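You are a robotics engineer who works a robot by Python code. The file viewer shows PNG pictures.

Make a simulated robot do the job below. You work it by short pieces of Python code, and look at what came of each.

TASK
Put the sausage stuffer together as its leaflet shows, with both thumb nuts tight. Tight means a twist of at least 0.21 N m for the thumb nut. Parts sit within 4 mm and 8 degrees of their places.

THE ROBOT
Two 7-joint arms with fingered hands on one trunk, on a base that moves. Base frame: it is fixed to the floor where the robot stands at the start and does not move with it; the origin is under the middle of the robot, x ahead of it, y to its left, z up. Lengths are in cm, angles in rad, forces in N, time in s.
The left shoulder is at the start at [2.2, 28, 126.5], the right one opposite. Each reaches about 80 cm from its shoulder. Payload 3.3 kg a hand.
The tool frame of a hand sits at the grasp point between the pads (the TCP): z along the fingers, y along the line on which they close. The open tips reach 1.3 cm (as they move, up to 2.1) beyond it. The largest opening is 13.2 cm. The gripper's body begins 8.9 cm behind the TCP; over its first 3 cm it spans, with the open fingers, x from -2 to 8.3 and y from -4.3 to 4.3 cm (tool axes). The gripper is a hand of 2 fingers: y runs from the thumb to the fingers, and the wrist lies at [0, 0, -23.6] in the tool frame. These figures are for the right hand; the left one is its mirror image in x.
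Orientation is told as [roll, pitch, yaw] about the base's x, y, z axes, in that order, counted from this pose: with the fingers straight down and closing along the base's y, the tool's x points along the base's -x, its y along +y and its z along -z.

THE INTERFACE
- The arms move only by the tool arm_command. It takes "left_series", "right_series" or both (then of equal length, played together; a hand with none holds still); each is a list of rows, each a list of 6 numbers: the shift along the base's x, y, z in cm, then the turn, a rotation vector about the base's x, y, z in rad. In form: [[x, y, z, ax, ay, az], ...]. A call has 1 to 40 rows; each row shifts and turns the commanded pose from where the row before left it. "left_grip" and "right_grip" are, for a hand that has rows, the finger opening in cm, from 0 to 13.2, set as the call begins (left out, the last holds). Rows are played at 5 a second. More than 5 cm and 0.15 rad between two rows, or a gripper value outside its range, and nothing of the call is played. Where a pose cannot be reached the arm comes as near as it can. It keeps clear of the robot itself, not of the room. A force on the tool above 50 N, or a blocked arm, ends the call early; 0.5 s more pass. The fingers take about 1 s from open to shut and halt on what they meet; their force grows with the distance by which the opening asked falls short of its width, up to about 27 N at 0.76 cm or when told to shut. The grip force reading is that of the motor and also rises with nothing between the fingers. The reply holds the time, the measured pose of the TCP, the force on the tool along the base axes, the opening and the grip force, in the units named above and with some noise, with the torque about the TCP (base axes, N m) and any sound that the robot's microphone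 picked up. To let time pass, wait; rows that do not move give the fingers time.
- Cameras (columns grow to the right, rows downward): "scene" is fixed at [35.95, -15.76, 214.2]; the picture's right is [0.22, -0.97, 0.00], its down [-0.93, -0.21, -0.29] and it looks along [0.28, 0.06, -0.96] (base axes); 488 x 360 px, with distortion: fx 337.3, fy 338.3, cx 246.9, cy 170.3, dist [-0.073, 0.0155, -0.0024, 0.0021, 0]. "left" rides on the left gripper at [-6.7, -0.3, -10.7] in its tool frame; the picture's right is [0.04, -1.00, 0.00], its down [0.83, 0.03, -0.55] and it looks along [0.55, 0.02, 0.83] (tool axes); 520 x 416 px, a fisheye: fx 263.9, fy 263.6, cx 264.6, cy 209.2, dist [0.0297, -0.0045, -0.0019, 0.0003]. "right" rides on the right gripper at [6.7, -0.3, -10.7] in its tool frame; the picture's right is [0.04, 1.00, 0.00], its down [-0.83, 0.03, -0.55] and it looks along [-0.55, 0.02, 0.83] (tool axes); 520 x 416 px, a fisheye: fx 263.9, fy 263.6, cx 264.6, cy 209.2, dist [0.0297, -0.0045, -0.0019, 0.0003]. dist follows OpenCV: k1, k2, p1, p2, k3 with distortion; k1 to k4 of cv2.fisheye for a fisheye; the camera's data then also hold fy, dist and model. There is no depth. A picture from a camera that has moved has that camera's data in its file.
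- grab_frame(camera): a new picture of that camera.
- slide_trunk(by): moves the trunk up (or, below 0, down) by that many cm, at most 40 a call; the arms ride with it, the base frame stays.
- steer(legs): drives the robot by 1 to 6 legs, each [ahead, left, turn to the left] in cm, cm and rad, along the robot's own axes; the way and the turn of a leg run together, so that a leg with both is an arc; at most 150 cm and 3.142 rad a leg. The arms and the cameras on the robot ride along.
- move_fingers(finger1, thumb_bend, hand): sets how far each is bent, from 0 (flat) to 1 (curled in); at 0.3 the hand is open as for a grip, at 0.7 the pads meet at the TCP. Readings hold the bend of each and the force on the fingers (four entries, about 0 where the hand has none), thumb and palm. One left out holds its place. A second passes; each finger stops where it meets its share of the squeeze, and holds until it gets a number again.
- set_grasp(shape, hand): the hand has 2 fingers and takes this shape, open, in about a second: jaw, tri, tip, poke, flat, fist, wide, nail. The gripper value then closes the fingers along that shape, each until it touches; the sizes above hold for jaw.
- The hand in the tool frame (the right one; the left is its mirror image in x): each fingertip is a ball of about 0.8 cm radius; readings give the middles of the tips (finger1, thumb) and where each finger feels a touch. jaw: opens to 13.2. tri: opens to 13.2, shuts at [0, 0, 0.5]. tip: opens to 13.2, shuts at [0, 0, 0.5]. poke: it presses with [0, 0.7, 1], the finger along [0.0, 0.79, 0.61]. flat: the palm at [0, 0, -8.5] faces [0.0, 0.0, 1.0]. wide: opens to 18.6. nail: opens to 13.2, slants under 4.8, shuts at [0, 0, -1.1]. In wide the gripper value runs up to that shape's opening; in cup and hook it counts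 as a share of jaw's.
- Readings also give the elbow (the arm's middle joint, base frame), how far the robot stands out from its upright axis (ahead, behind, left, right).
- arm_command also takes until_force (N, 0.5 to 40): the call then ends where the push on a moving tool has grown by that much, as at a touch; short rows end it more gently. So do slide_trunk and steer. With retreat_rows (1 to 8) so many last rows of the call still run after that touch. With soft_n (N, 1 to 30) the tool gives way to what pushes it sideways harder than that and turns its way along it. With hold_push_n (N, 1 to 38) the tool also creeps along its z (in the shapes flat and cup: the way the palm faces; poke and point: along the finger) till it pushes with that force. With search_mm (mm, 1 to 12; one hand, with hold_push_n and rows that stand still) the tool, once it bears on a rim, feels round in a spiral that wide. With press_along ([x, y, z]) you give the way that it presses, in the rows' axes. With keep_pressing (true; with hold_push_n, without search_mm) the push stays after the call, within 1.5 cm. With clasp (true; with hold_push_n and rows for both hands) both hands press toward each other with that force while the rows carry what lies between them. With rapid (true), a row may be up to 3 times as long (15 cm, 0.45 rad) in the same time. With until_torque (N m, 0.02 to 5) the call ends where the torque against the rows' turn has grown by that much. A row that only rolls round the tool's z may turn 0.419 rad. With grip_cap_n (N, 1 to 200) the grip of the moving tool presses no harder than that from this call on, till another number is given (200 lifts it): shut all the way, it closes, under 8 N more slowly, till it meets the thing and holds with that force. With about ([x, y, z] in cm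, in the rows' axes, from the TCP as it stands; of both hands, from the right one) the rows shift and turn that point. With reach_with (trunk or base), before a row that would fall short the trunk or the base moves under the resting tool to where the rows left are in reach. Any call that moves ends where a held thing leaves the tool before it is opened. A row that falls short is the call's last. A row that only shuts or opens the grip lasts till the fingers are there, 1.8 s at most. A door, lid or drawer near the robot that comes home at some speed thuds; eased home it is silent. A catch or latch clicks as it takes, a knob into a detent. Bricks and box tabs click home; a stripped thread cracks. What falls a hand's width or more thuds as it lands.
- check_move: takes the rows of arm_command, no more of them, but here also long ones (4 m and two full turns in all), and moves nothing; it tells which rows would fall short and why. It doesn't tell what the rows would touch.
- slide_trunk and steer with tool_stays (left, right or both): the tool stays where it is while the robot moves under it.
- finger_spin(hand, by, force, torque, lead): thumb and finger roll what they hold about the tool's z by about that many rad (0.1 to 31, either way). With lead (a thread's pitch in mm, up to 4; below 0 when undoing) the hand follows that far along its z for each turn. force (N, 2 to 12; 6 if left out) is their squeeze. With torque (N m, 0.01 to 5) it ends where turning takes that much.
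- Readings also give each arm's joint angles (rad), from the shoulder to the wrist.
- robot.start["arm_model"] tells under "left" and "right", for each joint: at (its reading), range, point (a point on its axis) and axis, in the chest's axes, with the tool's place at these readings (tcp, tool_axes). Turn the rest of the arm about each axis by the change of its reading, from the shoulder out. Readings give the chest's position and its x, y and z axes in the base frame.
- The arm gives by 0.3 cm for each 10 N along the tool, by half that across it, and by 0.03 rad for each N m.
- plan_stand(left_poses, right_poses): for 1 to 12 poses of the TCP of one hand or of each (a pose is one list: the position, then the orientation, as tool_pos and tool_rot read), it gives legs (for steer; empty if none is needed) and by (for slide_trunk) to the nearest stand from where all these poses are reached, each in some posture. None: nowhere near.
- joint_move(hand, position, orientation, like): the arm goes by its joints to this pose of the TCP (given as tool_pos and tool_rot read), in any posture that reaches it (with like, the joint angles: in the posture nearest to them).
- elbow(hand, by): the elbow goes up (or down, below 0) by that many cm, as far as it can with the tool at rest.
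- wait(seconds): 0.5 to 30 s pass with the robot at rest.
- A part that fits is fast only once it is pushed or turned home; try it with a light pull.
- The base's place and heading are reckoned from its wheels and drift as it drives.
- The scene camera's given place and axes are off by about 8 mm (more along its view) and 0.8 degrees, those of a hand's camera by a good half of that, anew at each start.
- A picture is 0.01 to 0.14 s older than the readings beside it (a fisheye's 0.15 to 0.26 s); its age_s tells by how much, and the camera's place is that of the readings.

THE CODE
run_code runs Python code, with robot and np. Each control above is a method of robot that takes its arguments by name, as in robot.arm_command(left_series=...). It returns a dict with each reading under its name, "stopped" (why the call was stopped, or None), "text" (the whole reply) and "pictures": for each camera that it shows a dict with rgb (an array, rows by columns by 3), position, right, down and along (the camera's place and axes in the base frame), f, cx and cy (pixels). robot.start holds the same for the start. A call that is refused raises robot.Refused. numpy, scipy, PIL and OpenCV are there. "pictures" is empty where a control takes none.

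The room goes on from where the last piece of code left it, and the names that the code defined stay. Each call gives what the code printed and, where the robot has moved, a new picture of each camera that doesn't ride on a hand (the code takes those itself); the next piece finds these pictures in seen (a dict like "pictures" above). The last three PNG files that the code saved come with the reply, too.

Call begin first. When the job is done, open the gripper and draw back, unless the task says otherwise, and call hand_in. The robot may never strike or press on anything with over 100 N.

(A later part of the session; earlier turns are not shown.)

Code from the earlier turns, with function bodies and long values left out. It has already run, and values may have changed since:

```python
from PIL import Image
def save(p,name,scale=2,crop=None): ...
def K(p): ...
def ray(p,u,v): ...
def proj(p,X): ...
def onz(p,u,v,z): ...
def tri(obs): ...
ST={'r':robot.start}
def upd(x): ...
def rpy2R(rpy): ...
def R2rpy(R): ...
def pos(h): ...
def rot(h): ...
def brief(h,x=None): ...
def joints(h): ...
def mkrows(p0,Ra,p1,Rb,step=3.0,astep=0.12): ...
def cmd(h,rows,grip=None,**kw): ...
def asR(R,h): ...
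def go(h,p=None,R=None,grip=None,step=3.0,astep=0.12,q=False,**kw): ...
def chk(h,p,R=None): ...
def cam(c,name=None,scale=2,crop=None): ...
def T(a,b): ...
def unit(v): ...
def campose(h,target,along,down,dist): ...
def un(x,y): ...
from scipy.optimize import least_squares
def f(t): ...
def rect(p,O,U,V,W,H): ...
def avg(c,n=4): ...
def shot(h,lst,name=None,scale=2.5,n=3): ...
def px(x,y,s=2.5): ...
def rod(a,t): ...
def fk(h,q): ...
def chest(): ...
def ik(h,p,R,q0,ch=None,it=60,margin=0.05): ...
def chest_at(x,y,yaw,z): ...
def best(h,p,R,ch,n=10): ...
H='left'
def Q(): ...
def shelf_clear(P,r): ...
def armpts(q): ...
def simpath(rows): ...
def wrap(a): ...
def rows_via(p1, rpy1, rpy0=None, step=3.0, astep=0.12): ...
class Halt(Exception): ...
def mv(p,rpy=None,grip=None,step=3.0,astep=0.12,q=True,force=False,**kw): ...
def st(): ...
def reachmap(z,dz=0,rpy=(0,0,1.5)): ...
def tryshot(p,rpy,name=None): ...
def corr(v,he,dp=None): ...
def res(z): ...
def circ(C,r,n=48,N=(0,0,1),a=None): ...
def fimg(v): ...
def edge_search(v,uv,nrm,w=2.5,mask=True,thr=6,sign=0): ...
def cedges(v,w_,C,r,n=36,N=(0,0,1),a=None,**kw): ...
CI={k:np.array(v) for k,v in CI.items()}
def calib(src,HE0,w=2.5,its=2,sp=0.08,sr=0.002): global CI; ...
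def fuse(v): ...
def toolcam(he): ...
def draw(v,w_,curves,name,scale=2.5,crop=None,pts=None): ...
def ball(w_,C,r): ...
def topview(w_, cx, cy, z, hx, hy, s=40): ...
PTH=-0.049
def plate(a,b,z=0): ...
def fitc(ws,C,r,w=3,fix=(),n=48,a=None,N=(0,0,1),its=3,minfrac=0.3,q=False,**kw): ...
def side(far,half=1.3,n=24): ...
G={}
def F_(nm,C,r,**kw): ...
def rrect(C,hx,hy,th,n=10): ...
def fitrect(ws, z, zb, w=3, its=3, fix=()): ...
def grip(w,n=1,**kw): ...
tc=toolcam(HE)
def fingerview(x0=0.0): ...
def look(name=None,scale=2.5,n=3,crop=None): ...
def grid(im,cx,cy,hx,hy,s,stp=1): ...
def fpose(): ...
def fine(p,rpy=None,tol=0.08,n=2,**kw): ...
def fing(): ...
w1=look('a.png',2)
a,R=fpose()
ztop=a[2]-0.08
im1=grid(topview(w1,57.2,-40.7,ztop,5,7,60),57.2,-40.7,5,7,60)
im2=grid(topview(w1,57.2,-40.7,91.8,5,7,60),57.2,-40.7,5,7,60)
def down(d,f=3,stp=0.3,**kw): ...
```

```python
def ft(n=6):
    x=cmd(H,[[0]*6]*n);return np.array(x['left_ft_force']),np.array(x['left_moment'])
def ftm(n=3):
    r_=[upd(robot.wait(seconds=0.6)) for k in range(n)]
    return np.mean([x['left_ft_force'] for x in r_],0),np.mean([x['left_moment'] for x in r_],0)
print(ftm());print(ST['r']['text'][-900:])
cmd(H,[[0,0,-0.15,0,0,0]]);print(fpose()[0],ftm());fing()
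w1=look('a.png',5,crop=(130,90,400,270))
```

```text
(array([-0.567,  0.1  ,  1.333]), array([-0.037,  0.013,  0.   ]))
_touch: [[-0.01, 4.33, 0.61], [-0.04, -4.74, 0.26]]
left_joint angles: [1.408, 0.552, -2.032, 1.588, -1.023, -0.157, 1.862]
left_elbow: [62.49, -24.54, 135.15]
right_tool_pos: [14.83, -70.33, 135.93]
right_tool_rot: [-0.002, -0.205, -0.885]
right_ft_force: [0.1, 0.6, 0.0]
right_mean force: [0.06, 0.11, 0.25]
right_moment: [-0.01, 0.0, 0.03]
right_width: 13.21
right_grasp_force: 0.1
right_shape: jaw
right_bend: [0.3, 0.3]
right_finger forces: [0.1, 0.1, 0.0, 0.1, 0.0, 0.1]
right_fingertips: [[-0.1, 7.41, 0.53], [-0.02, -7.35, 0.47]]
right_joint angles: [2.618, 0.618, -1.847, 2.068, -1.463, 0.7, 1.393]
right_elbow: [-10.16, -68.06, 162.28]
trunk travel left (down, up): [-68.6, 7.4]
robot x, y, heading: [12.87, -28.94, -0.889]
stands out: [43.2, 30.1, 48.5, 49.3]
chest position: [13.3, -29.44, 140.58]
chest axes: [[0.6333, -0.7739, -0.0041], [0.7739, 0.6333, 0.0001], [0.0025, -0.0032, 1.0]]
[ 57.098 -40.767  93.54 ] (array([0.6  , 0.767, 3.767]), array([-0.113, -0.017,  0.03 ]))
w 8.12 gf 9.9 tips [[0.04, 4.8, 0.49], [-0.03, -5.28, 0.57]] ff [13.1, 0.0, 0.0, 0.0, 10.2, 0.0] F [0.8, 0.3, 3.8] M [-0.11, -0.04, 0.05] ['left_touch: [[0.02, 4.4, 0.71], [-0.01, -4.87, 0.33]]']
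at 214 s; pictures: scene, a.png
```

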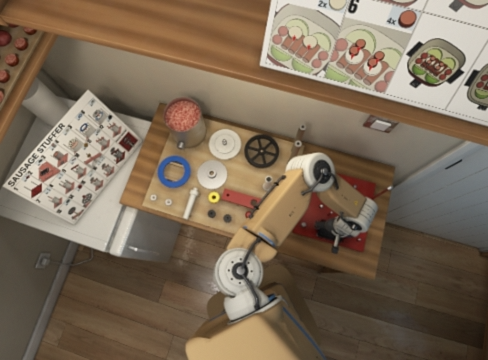

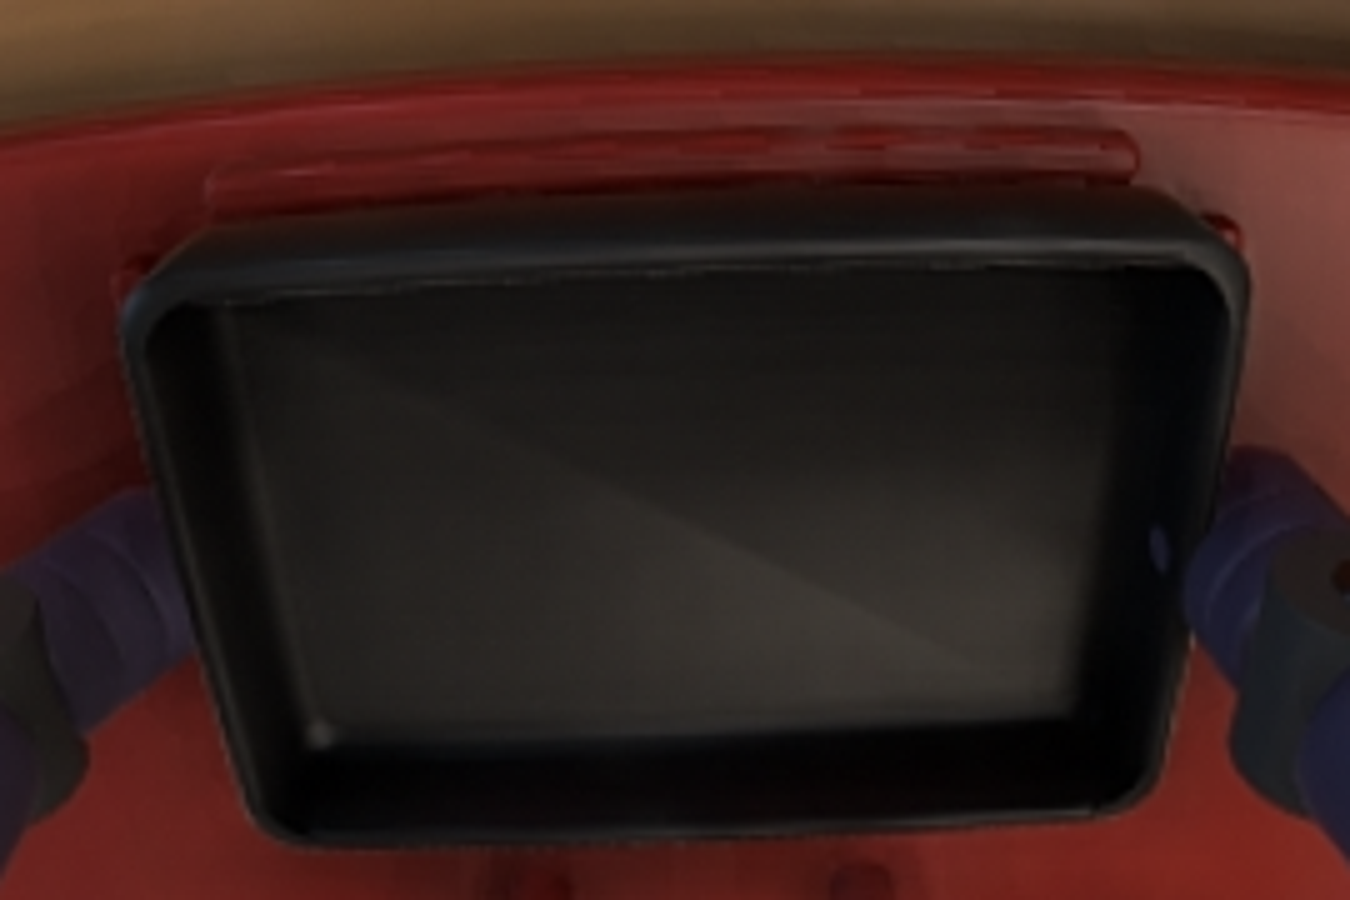

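```python
cmd(H,[[0.15,0,0.08,0,0,0]]);print(fpose()[0])
grip(10.0,2);fing()
mv(pos(H)+[0,0,3],step=1);w1=look('a.png',2)
mv([61,-40.8,101],grip=13.2);w2=look()
TRp=fitrect([w1,w2],[57.25,-40.65,93.1,2.98,4.48,PTH],91.7,fix=(3,4))
ims=[(np.clip(topview(w_,57.2,-40.7,92.6,5,7,60)/255.,0,1)**0.7*255).astype(np.uint8) for w_ in (w1,w2)]
Image.fromarray(np.vstack([grid(i_,57.2,-40.7,5,7,60) for i_ in ims])).save('b.png')
```

```text
[ 57.109 -40.768  93.562]
w 10.09 gf 0.0 tips [[0.01, 5.77, 0.47], [0.03, -5.93, 0.56]] ff [0.1, 0.1, 0.0, 0.0, 0.1, 0.0] F [0.1, -0.3, 0.0] M [-0.02, 0.02, 0.01] []
[ 57.316 -40.514  93.047   2.98    4.48   -0.051] 60 0.3280025298890016
at 219 s; pictures: scene, a.png, b.png
```

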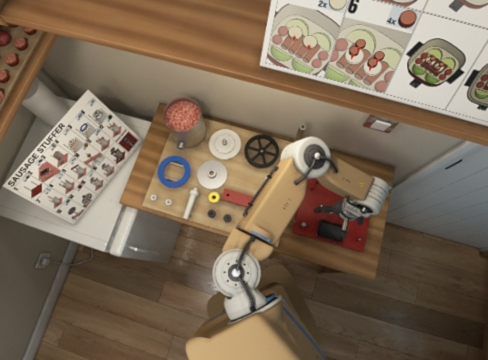

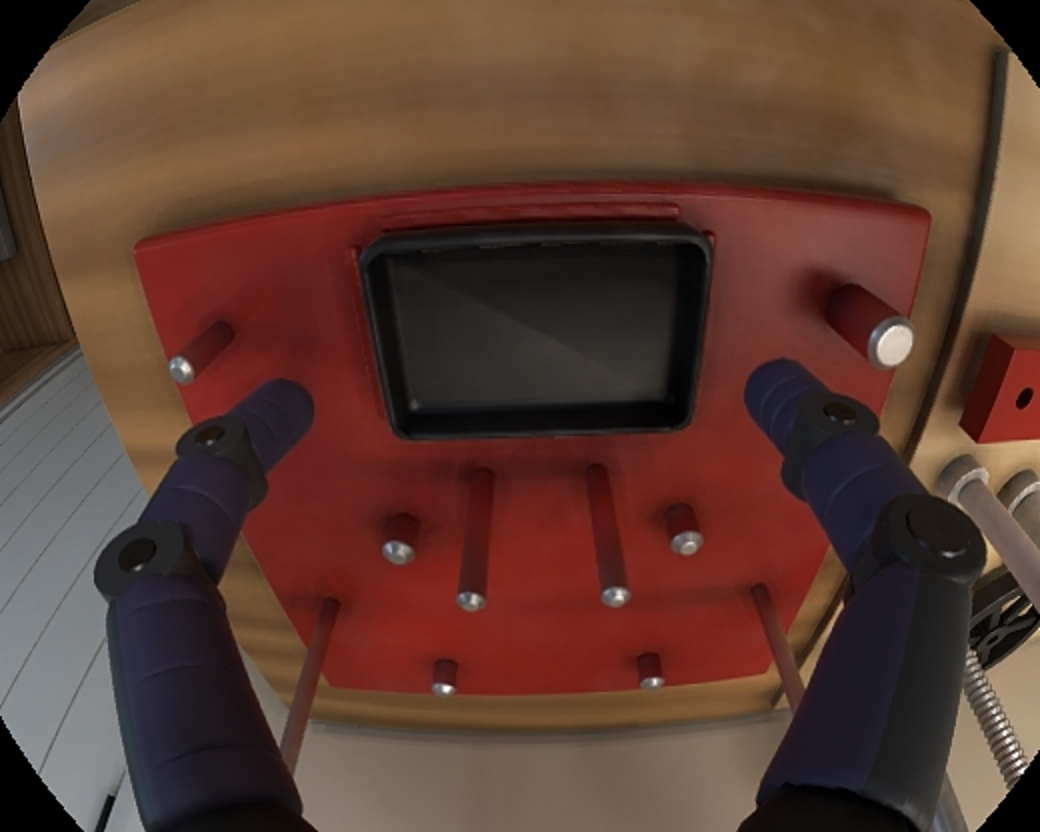

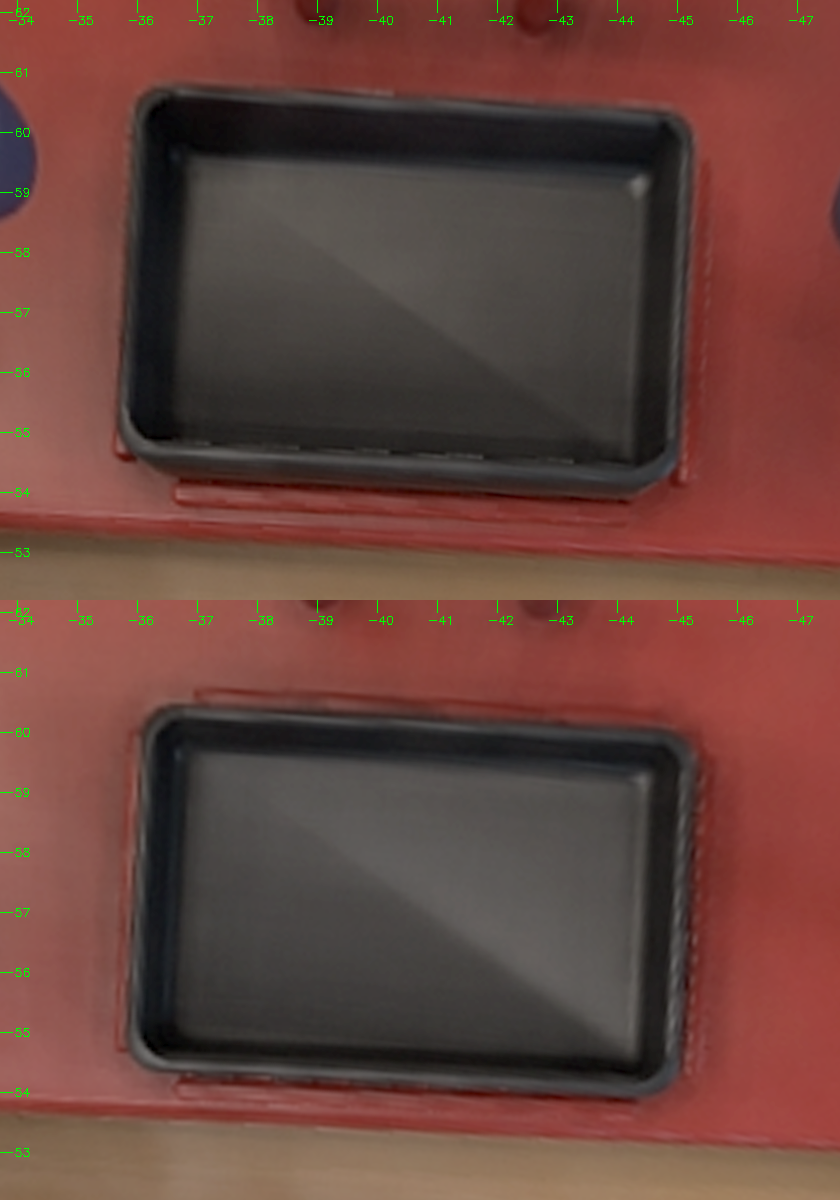

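```python
mv([59,-40,106],[0,0,3.1]);mv([61,-27,107]);mv([61,-12,107]);mv([62,2,108]);st()
def drive(dx,dy,**kw):
    th=ST['r']['robot x, y, heading'][2]
    x=upd(robot.steer(legs=[[float(dx*np.cos(th)+dy*np.sin(th)),float(-dx*np.sin(th)+dy*np.cos(th)),0]],**kw));print('drive',x['stopped'],x['robot x, y, heading']);return x
drive(0,14);st()
mv([66,17,113],[0,0,3.1]);st();C1=[look('a.png',2)]
print(robot.check_move(left_series=[[16.7,2,0,0,0,0],[0,0,-7,0,0,0]])['text'])
```

```text
left t 225.2 pos [62.0, 2.07, 107.96] rot [0.0, -0.004, 3.098] F [0.1, -0.1, 1.4] M [0.03, 0.03, -0.02] w 13.04 gf 0.1 stop: None
left q [1.131, 2.19, -1.553, 2.138, -1.147, 0.031, 0.798] elbow [47.37, 13.23, 147.05] chest [13.33, -29.11, 140.62]
shelf 13.4
drive None [12.8, -14.91, -0.883]
left t 227.3 pos [61.88, 16.32, 108.02] rot [0.0, -0.002, 3.098] F [0.2, -0.1, -0.4] M [0.01, 0.0, -0.01] w 13.04 gf 0.1 stop: None
left q [1.133, 2.19, -1.553, 2.14, -1.147, 0.03, 0.801] elbow [47.26, 27.86, 147.24] chest [13.14, -14.88, 140.67]
shelf 13.3
left t 228.5 pos [65.84, 17.01, 112.95] rot [0.0, -0.004, 3.098] F [-0.1, 0.5, -0.3] M [-0.01, -0.02, -0.01] w 13.04 gf 0.0 stop: None
left q [0.956, 2.178, -1.276, 1.995, -1.225, 0.215, 0.747] elbow [48.59, 26.05, 149.49] chest [13.16, -14.92, 140.67]
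shelf 8.4
every row is in reach
left fingertips at the last pose, as now bent (base frame): [[82.3, 11.6, 105.5], [82.9, 26.4, 105.5]]
at 229 s; pictures: scene, a.png
```

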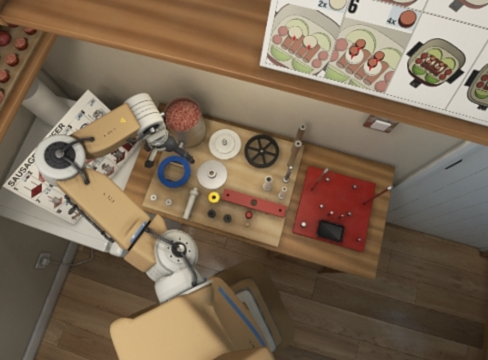

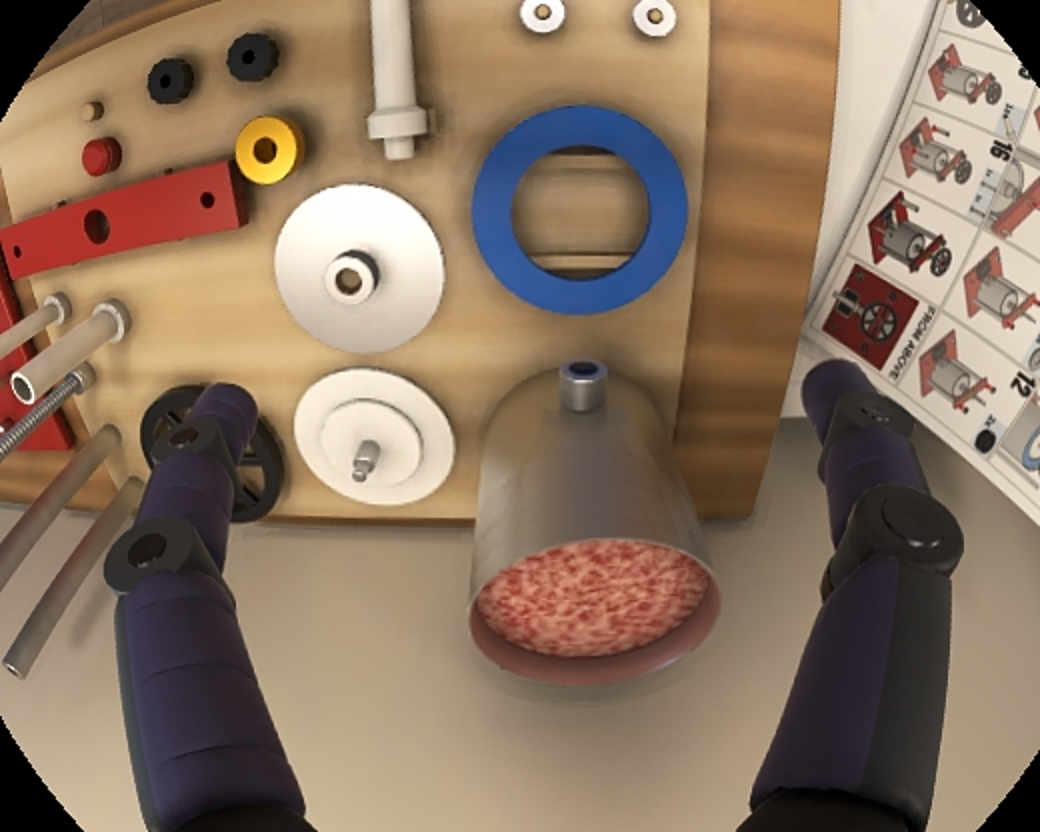

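```python
mv([73,11,112]);C1.append(look())
mv([73,24,112]);C1.append(look())
mv([79,19,111]);C1.append(look('a.png',2));st()
LM={k:CI[k].copy() for k in ('b1','b2','b3','bu','w1','w2','thick','thin','pegL','n1','n2')}
LM.update({k:G[k].copy() for k in ('disc','bosshole','pist','ringI','ringO')})
def tf(T,X):
    X=np.atleast_2d(X);c,s_=np.cos(T[2]),np.sin(T[2]);d=X[:,:2]-[65,-15]
    return np.c_[65+T[0]+c*d[:,0]-s_*d[:,1],-15+T[1]+s_*d[:,0]+c*d[:,1],X[:,2]+T[3]]
def register(ws,keys,T=(0,0,0,0),w=5,mask=True):
    T=np.array(T,float)
    for it,ww in enumerate((w,3,2)):
        E=[]
        for w_ in ws:
            for k in keys:
                C=LM[k];Cc=tf(T,C[:3])[0];d=Cc-w_['position']
                if -d[2]/np.linalg.norm(d)<0.5: continue
                aa=side(k!='ringI')(w_,Cc) if C[3]>3 else None
                a,e,nr=cedges(w_,w_,Cc,C[3],20,a=aa,w=min(ww,max(1.5,0.7*264*C[3]/np.linalg.norm(d))),mask=mask)
                if len(a)>=12: E.append((w_,C,a,e,nr))
        def rs(t): return np.concatenate([((proj(w_,circ(tf(t,C[:3])[0],C[3],a=a))-e)*nr).sum(1) for w_,C,a,e,nr in E]+[[t[3]/0.3]])
        so=least_squares(rs,T,loss='cauchy',f_scale=0.5);T=so.x
    print('T',T.round(4),len(E),'mad',np.median(np.abs(so.fun)).round(2));return T
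T1=register(C1,list(LM))
rim=fitc(C1,[82.7,19,106.7],6.55,w=8,a=side(True))
rim=fitc(C1,rim[:3],6.55,w=3,a=side(True,1.6))
rimI=fitc(C1,rim[:3],6.3,w=2,a=side(False,1.2))
bot=fitc(C1[:3],[rim[0],rim[1],90.7],6.55,w=3,a=side(False),fix=(0,1),thr=3)
draw(C1[3],C1[3],[circ(rim[:3],rim[3],90),circ(rimI[:3],rimI[3],90),circ(bot[:3],bot[3],90)],'b.png',2.5);
```

```text
left t 234.3 pos [79.1, 18.92, 111.06] rot [0.001, -0.001, 3.096] F [0.9, -0.5, 0.1] M [0.02, -0.03, -0.02] w 13.04 gf 0.0 stop: None
left q [0.257, 1.824, -0.759, 1.157, -1.206, 0.419, 0.379] elbow [58.63, 18.96, 146.54] chest [13.3, -14.85, 140.82]
shelf 6.6
T [ 0.085  0.162  0.001 -0.062] 33 mad 0.26
[ 82.804  19.059 106.776   6.452] views 4 pts 59 mad 0.37
[ 82.808  19.06  106.771   6.449] views 4 pts 59 mad 0.29
[ 82.849  19.056 106.767   6.444] views 4 pts 83 mad 0.21
[82.808 19.06  90.582  6.454] views 3 pts 63 mad 0.62
at 234 s; pictures: scene, a.png, b.png
```

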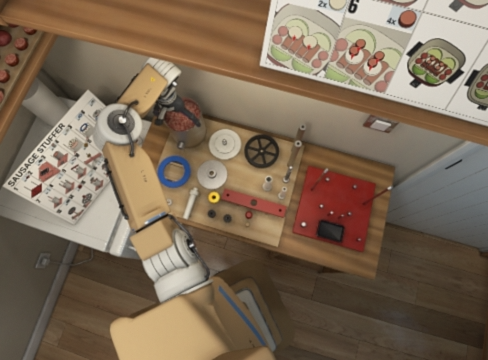

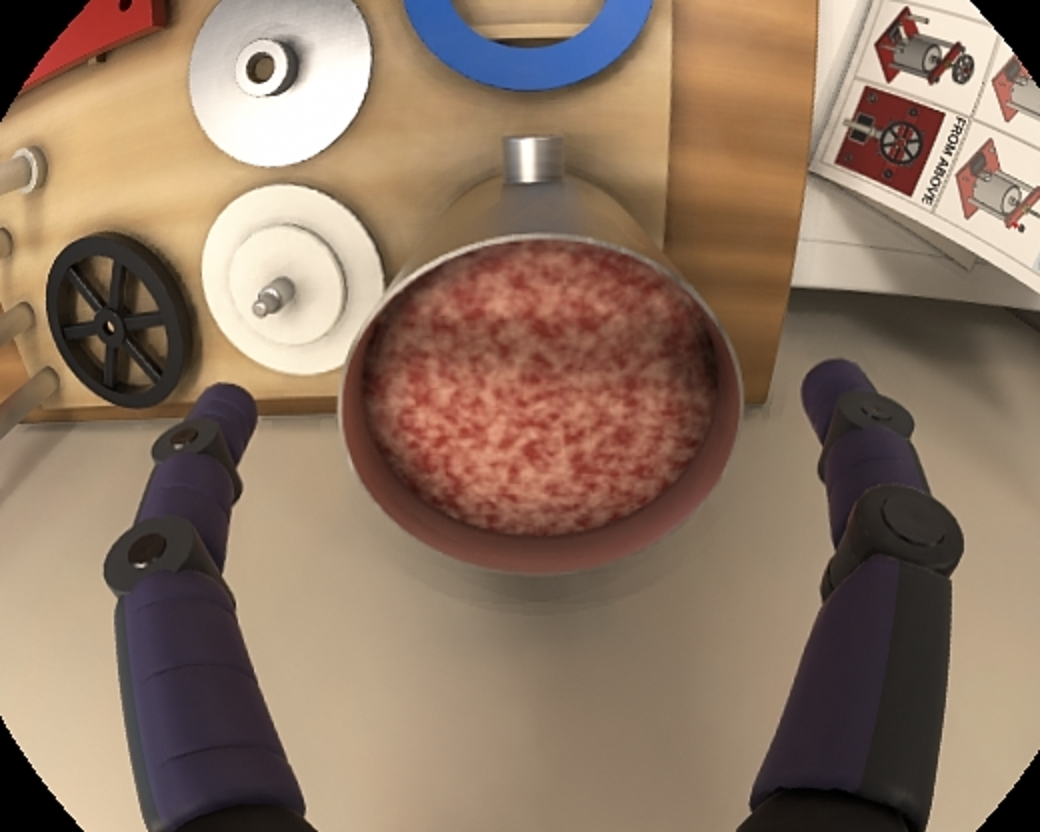

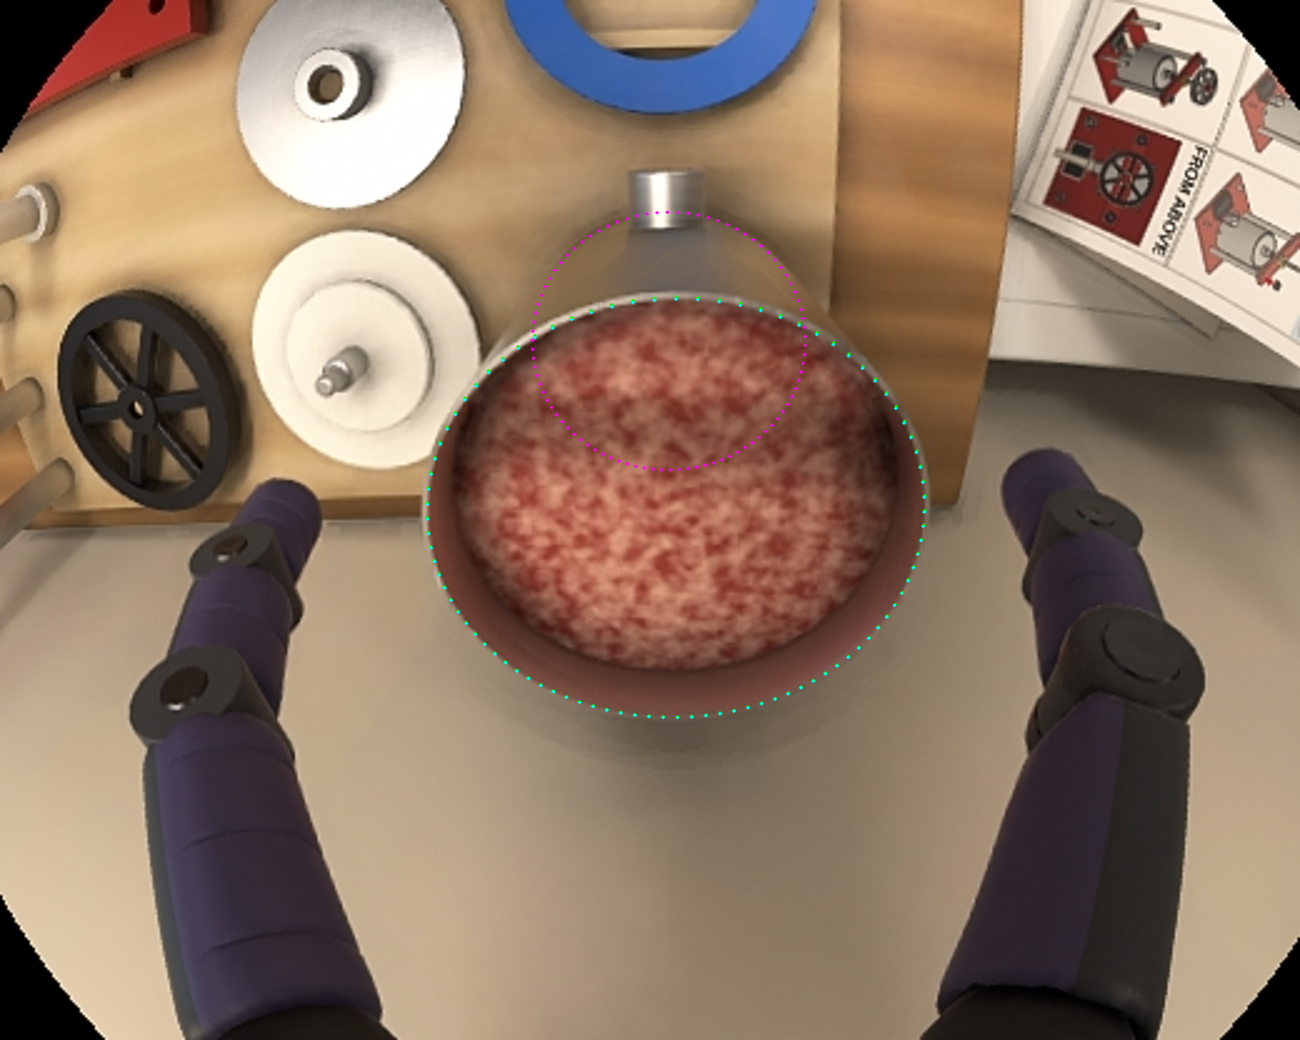

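```python
meat=fitc(C1,[rim[0],rim[1],105],6.45,w=5,a=side(True,1.0),fix=(0,1,3))
rimO=fitc(C1[3:],rim[:3],6.65,w=2,a=side(False,1.8),fix=(2,),sign=-1)
oN=[-np.cos(0.06),np.sin(0.06),0]
ol=fitc(C1[:3],[74.45,19.6,95],0.85,N=oN,w=3,n=24)
CY=np.array([82.83,19.06,106.77]);print('outlet dir',np.arctan2(-(ol[1]-CY[1]),-(ol[0]-CY[0])))
ims=[grid(topview(w_,75.5,19.5,95,3,4,80),75.5,19.5,3,4,80) for w_ in (C1[3],C1[0])]
Image.fromarray(np.hstack(ims)).save('a.png')
draw(C1[0],C1[0],[circ(ol[:3],ol[3],30,N=oN),circ(ol[:3],1.45,30,N=oN),circ(meat[:3],6.45,90)],'b.png',4,(210,160,380,360));
```

```text
[ 82.808  19.06  104.626   6.45 ] views 4 pts 87 mad 0.29
[ 82.84   19.064 106.771   6.595] views 1 pts 16 mad 0.15
[74.446 19.644 94.776  0.861] views 3 pts 63 mad 0.18
outlet dir -0.0696030043404152
at 234 s; pictures: a.png, b.png
```

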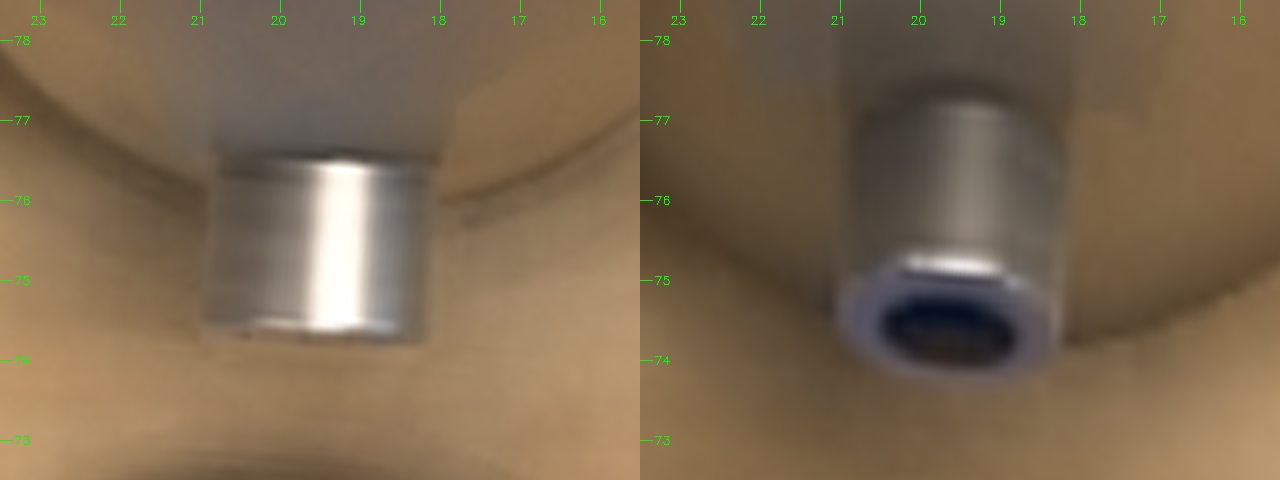

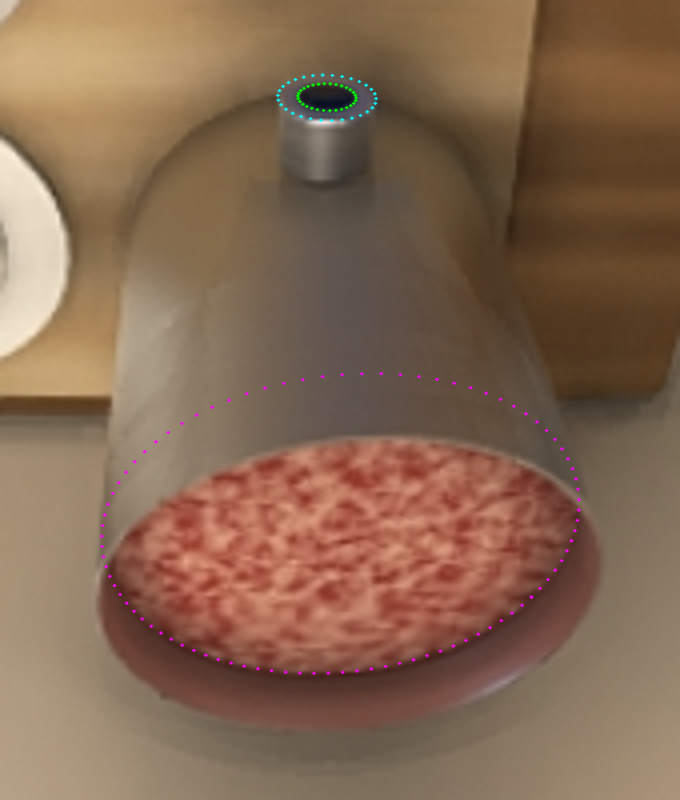

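```python
upd(robot.set_grasp(shape='wide',hand='left'));grip(16,1,grip_cap_n=200);fing()
yc=np.pi-0.064
mv([82.83,19.1,110],[0,0,yc]);st()
mv([82.83,19.1,105.9],step=1,until_force=4);fine([82.83,19.1,105.9]);fing();w1=look('a.png',2)
```

```text
w 16.06 gf 0.1 tips [[0.03, 8.65, -0.25], [-0.05, -8.89, -0.47]] ff [0.0, 0.0, 0.0, 0.1, 0.1, 0.0] F [0.1, -0.4, 0.2] M [0.0, -0.05, -0.01] []
left t 237.5 pos [82.79, 19.16, 109.91] rot [0.006, -0.007, 3.08] F [0.7, 0.2, 0.7] M [0.0, -0.02, 0.0] w 16.06 gf 0.0 stop: None
left q [-0.574, 1.85, -0.25, 0.867, -1.016, 0.709, 0.377] elbow [61.55, 14.43, 145.33] chest [13.31, -14.94, 140.7]
shelf 6.9
fine [ 82.737  19.268 105.863] err [ 0.093 -0.168  0.037] rot [-0.003  0.001 -0.002]
w 16.02 gf 0.1 tips [[0.02, 8.72, -0.4], [-0.05, -8.89, -0.47]] ff [0.1, 0.0, 0.0, 0.0, 0.0, 0.1] F [0.4, 0.4, -0.5] M [-0.02, -0.03, 0.01] []
at 243 s; pictures: scene, a.png
```

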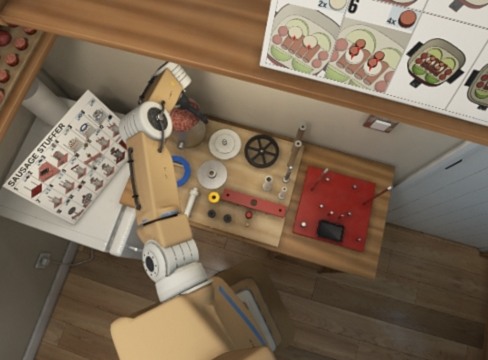

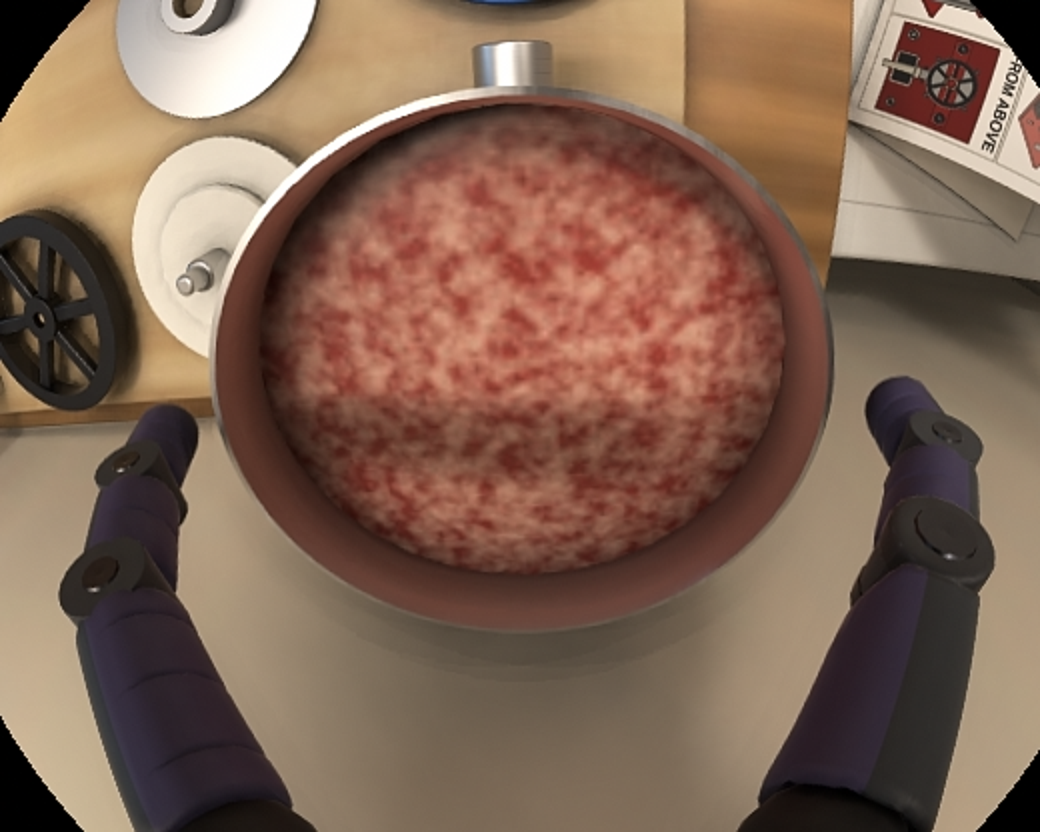

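```python
cmd(H,[[0.1,-0.35,0,0,0,0]]);print(fpose()[0])
grip(14.2,2);fing()
grip(11.5,4,grip_cap_n=200);fing()
def toolview(w_):
    v=dict(tc);v['rgb']=w_['rgb'];v['_f']=w_['_f'];return v
def cylinhand(name=None):
    w_=look(name,2);z=fitc([toolview(w_)],[0,0,-0.85],6.6,w=6,fix=(3,),sign=0,mask=False,a=np.r_[np.linspace(2.0,4.28,30),np.linspace(-0.9,0.9,20)]);return w_,z
w1,z=cylinhand()
cmd(H,[[0,0,0.25,0,0,0]]*5);upd(robot.wait(seconds=1));fing();print(fpose()[0])
w1,z=cylinhand('a.png')
```

```text
[ 82.887  18.843 106.006]
w 13.97 gf 0.0 tips [[-0.05, 8.07, 0.25], [-0.01, -8.12, 0.05]] ff [0.0, 0.0, 0.0, 0.0, 0.0, 0.0] F [0.1, -0.5, 0.0] M [0.02, 0.0, 0.01] []
w 12.58 gf 26.9 tips [[0.06, 7.08, 0.44], [0.0, -7.57, 0.41]] ff [29.9, 0.0, 0.0, 0.0, 30.4, 0.1] F [1.3, 1.1, 1.0] M [0.11, -0.05, -0.01] ['left_touch: [[0.02, 6.55, -0.02], [-0.07, -6.9, -0.63]]']
[ 0.004 -0.193 -0.64   6.6  ] views 1 pts 36 mad 0.25
w 12.59 gf 26.4 tips [[-0.03, 6.9, 0.53], [0.0, -7.57, 0.41]] ff [29.3, 0.0, 0.0, 0.1, 28.0, 0.1] F [1.2, 0.2, -17.1] M [0.17, -0.01, -0.09] ['left_touch: [[-0.1, 6.39, 0.35], [-0.06, -6.94, 0.03]]']
[ 82.857  18.886 106.708]
[ 0.053 -0.288 -0.296  6.6  ] views 1 pts 26 mad 0.49
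at 250 s; pictures: scene, a.png
```

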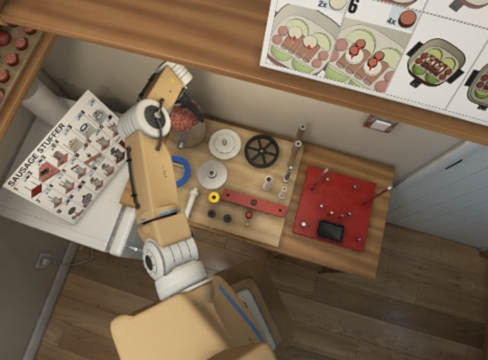

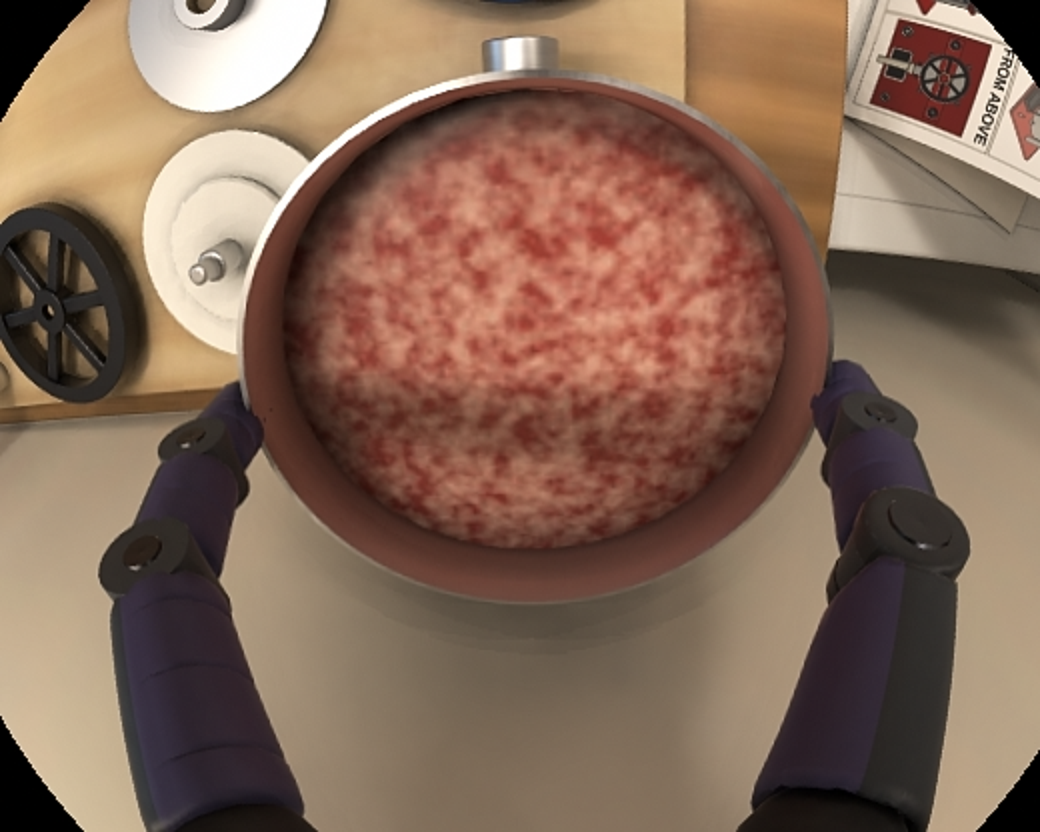

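```python
def cylinhand(name=None,z0=(0,-0.25,-0.2)):
    w_=look(name,2);v=toolview(w_)
    z=fitc([v],z0,6.45,w=6,fix=(3,),sign=1,mask=False,a=np.r_[np.linspace(2.0,4.28,30),np.linspace(-0.9,0.9,20)]);return v,z
v,z=cylinhand()
cmd(H,[[0,0,0.25,0,0,0]]*2);upd(robot.wait(seconds=1));fing();print(fpose()[0])
v,z=cylinhand(z0=z[:3])
upd(robot.wait(seconds=4));fing()
v,z=cylinhand(z0=z[:3]);draw(v,v,[circ(z[:3],6.45,90),circ(z[:3],6.62,90)],'a.png',2.5);
```

```text
[-0.12  -0.254 -0.054  6.45 ] views 1 pts 41 mad 0.18
w 12.59 gf 27.2 tips [[0.03, 6.83, 0.61], [0.0, -7.57, 0.41]] ff [27.1, 0.0, 0.0, 0.1, 24.9, 0.1] F [1.5, -1.3, -14.6] M [0.28, -0.05, -0.06] ['left_touch: [[-0.09, 6.36, 0.49], [-0.03, -7.0, 0.5]]']
[ 83.048  18.741 107.308]
[-0.257 -0.341  0.491  6.45 ] views 1 pts 44 mad 0.25
w 12.59 gf 27.2 tips [[0.03, 6.83, 0.61], [0.0, -7.57, 0.41]] ff [27.0, 0.0, 0.1, 0.0, 24.9, 0.0] F [1.7, -1.4, -14.6] M [0.24, -0.08, -0.05] ['left_touch: [[-0.17, 6.33, 0.53], [-0.12, -7.01, 0.49]]']
[-0.259 -0.339  0.491  6.45 ] views 1 pts 45 mad 0.23
at 257 s; pictures: scene, a.png
```

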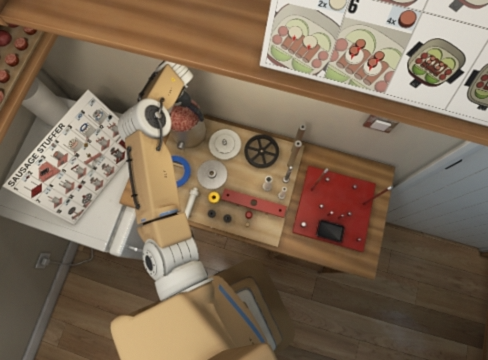

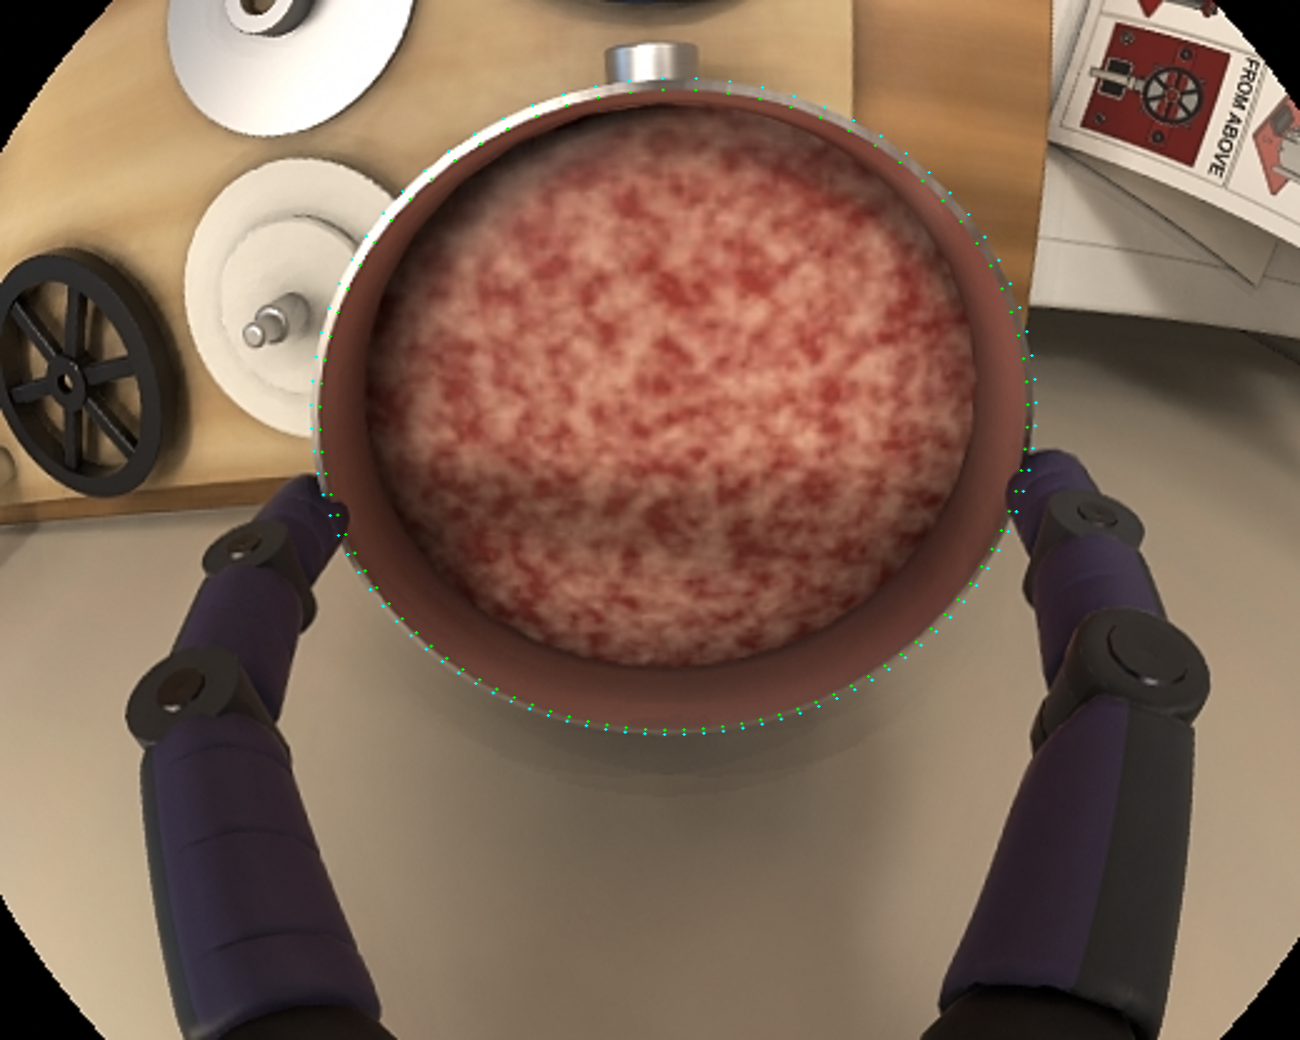

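```python
cmd(H,[[0,0,-0.22,0,0,0]]*2);fing()
grip(15.5,2);fing()
mv([82,19,110.5],step=1.5);mv([74,19,111.5]);C2=[look()]
mv([68,19,111.5]);C2.append(look());st()
rim=fitc(C2,rim[:3],6.45,w=4,a=side(True,1.6),fix=(3,),mask=False)
ol=fitc(C2,ol[:3],0.86,N=oN,w=3,n=24,fix=(2,3),mask=False)
# IK for side grasps
def tiltR(head,phi,top):
    # fingers point along heading head, phi from straight down; camera on top or below
    return rpy2R([0,-phi,head]) if top else rpy2R([0,phi,head+np.pi])
for top in (True,False):
  for phi in (1.05,1.3):
    R=tiltR(-0.064,phi,top)
    for nm,P_,stn in (('pick',[82.8,19,103.5],(12.8,-14.9,-0.885)),('place',[70.1,-41.3,104.5],(12.9,-29,-0.885)),('hover',[60,-41.3,111],(5,-29,-0.885))):
      s_=f'{top} {phi} {nm:6s}'
      for z in (128,140):
        b=best('left',P_,R,chest_at(*stn,z),10)
        s_+='  none' if b is None else f'  m{b[0]:.2f} {b[1].round(1)} el{b[2].round(0)}'
      print(s_)
```

```text
w 12.58 gf 27.0 tips [[0.03, 6.83, 0.61], [0.0, -7.57, 0.41]] ff [27.3, 0.1, 0.0, 0.1, 25.0, 0.0] F [2.4, -2.8, -7.9] M [0.41, -0.01, 0.01] ['left_touch: [[-0.04, 6.36, 0.4], [-0.15, -7.02, 0.51]]']
w 15.58 gf 0.0 tips [[-0.01, 8.49, -0.14], [0.0, -8.54, -0.32]] ff [0.1, 0.0, 0.1, 0.0, 0.0, 0.0] F [0.4, -0.2, -1.0] M [0.0, -0.03, -0.01] []
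left t 264.5 pos [68.02, 18.74, 111.35] rot [0.002, -0.001, 3.077] F [0.3, -0.1, 0.2] M [0.01, 0.02, -0.01] w 15.59 gf 0.1 stop: None
left q [0.737, 2.157, -1.299, 1.861, -1.005, 0.279, 0.668] elbow [50.32, 24.3, 151.34] chest [13.21, -14.99, 140.63]
shelf 8.8
[ 82.857  19.077 106.66    6.45 ] views 2 pts 36 mad 0.3
[74.439 19.548 94.776  0.86 ] views 2 pts 35 mad 0.15
True 1.05 pick    m0.30 [ 1.1  2.3 -2.   2.   0.3 -0.4 -2.9] el[ 45.  28. 134.]  m0.45 [-0.7  0.4  1.   1.7 -0.4 -0.4  2.4] el[ 36.  21. 119.]
True 1.05 place   none  m0.11 [ 0.1 -0.3 -0.2  1.7  1.2 -0.4  1.1] el[ 33. -24. 113.]
True 1.05 hover   none  none
True 1.3 pick    m0.27 [-0.   0.2  1.8  1.9 -1.2 -0.6  2.1] el[ 42.   8. 100.]  m0.31 [ 0.2  0.2  2.   1.5 -1.2 -0.5  1.4] el[ 44.   3. 112.]
True 1.3 place   m0.08 [ 0.2 -0.3 -0.4  2.   1.4 -0.3  0.8] el[ 34. -25. 101.]  m0.14 [ 0.  -0.3 -0.3  1.6  1.1 -0.1  1.3] el[ 32. -21. 112.]
True 1.3 hover   none  m0.07 [ 0.1 -0.2 -0.5  1.8  1.4 -0.2  1.1] el[ 26. -21. 112.]
False 1.05 pick    m0.50 [ 0.1  2.1 -1.8  2.   0.9 -0.6  0.5] el[ 56.  19. 139.]  m0.06 [ 0.9  1.7 -2.5  1.6  1.  -0.6  0.4] el[ 57.  22. 139.]
False 1.05 place   none  m0.17 [ 0.8  0.7 -1.5  1.8 -0.1 -1.8  0.5] el[ 60. -16. 124.]
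False 1.05 hover   none  none
False 1.3 pick    m0.14 [ 1.7  2.4 -2.4  2.   0.5 -0.3 -0.3] el[ 39.  30. 123.]  m0.11 [-1.   0.8  0.2  1.5  0.7 -0.2 -0.3] el[ 42.  27. 127.]
False 1.3 place   m0.06 [ 0.1 -0.3 -0.3  2.   1.3 -0.2 -2.3] el[ 32. -25. 102.]  m0.10 [ 0.1 -0.1 -0.5  1.5  1.4 -0.3 -1.7] el[ 37. -20. 112.]
False 1.3 hover   none  m0.07 [ 0.  -0.3 -0.3  1.9  1.2 -0.1 -2.1] el[ 23. -22. 113.]
at 265 s; pictures: scene
```

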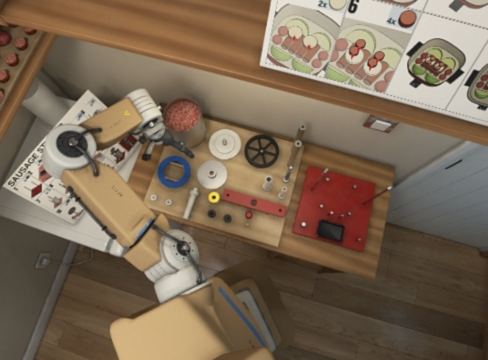

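```python
upd(robot.set_grasp(shape='jaw',hand='left'));grip(8.3,2)
CY=np.array([82.85,19.07,106.72])
mv([CY[0],CY[1]-0.1,110],[0,0,yc]);
mv([CY[0],CY[1]-0.1,107.5],step=1,until_force=3);fine([CY[0],CY[1]-0.1,107.5],n=1)
down(1.15,2.5,0.25);fing()
for w_ in (9.3,9.9,10.4):
    grip(w_,3);fing()
w1=look('a.png',2)
```

```text
fine [ 82.829  18.853 107.624] err [ 0.021  0.117 -0.124] rot [-0.004  0.001 -0.   ]
down None [ 82.751  18.875 106.456] [0.5, -0.5, -0.2] [-0.02, 0.04, -0.01]
w 8.38 gf 0.1 tips [[-0.04, 4.91, 0.52], [0.07, -5.01, 0.53]] ff [0.1, 0.0, 0.0, 0.1, 0.0, 0.0] F [0.5, -0.5, -0.2] M [-0.02, 0.04, -0.01] []
w 9.12 gf 0.0 tips [[0.0, 5.33, 0.58], [0.03, -5.5, 0.51]] ff [4.5, 0.0, 0.0, 0.1, 0.9, 0.0] F [1.0, 2.4, 0.4] M [-0.01, -0.01, -0.01] ['left_touch: [[-0.01, 6.39, -0.51], [-0.01, -6.48, -0.24]]']
w 9.44 gf 0.1 tips [[0.02, 5.43, 0.56], [-0.01, -5.44, 0.4]] ff [25.5, 0.1, 0.0, 0.0, 21.7, 0.0] F [-0.2, 4.0, 0.3] M [-0.18, 0.01, 0.01] ['left_touch: [[-0.05, 6.44, -0.32], [0.03, -6.39, -0.34]]']
w 9.39 gf 0.0 tips [[0.01, 5.46, 0.55], [-0.01, -5.44, 0.4]] ff [29.3, 0.1, 0.1, 0.0, 26.6, 0.0] F [1.4, 1.9, 0.3] M [-0.25, 0.0, -0.01] ['left_touch: [[0.06, 6.43, -0.2], [0.02, -6.33, -0.38]]']
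at 288 s; pictures: scene, a.png
```

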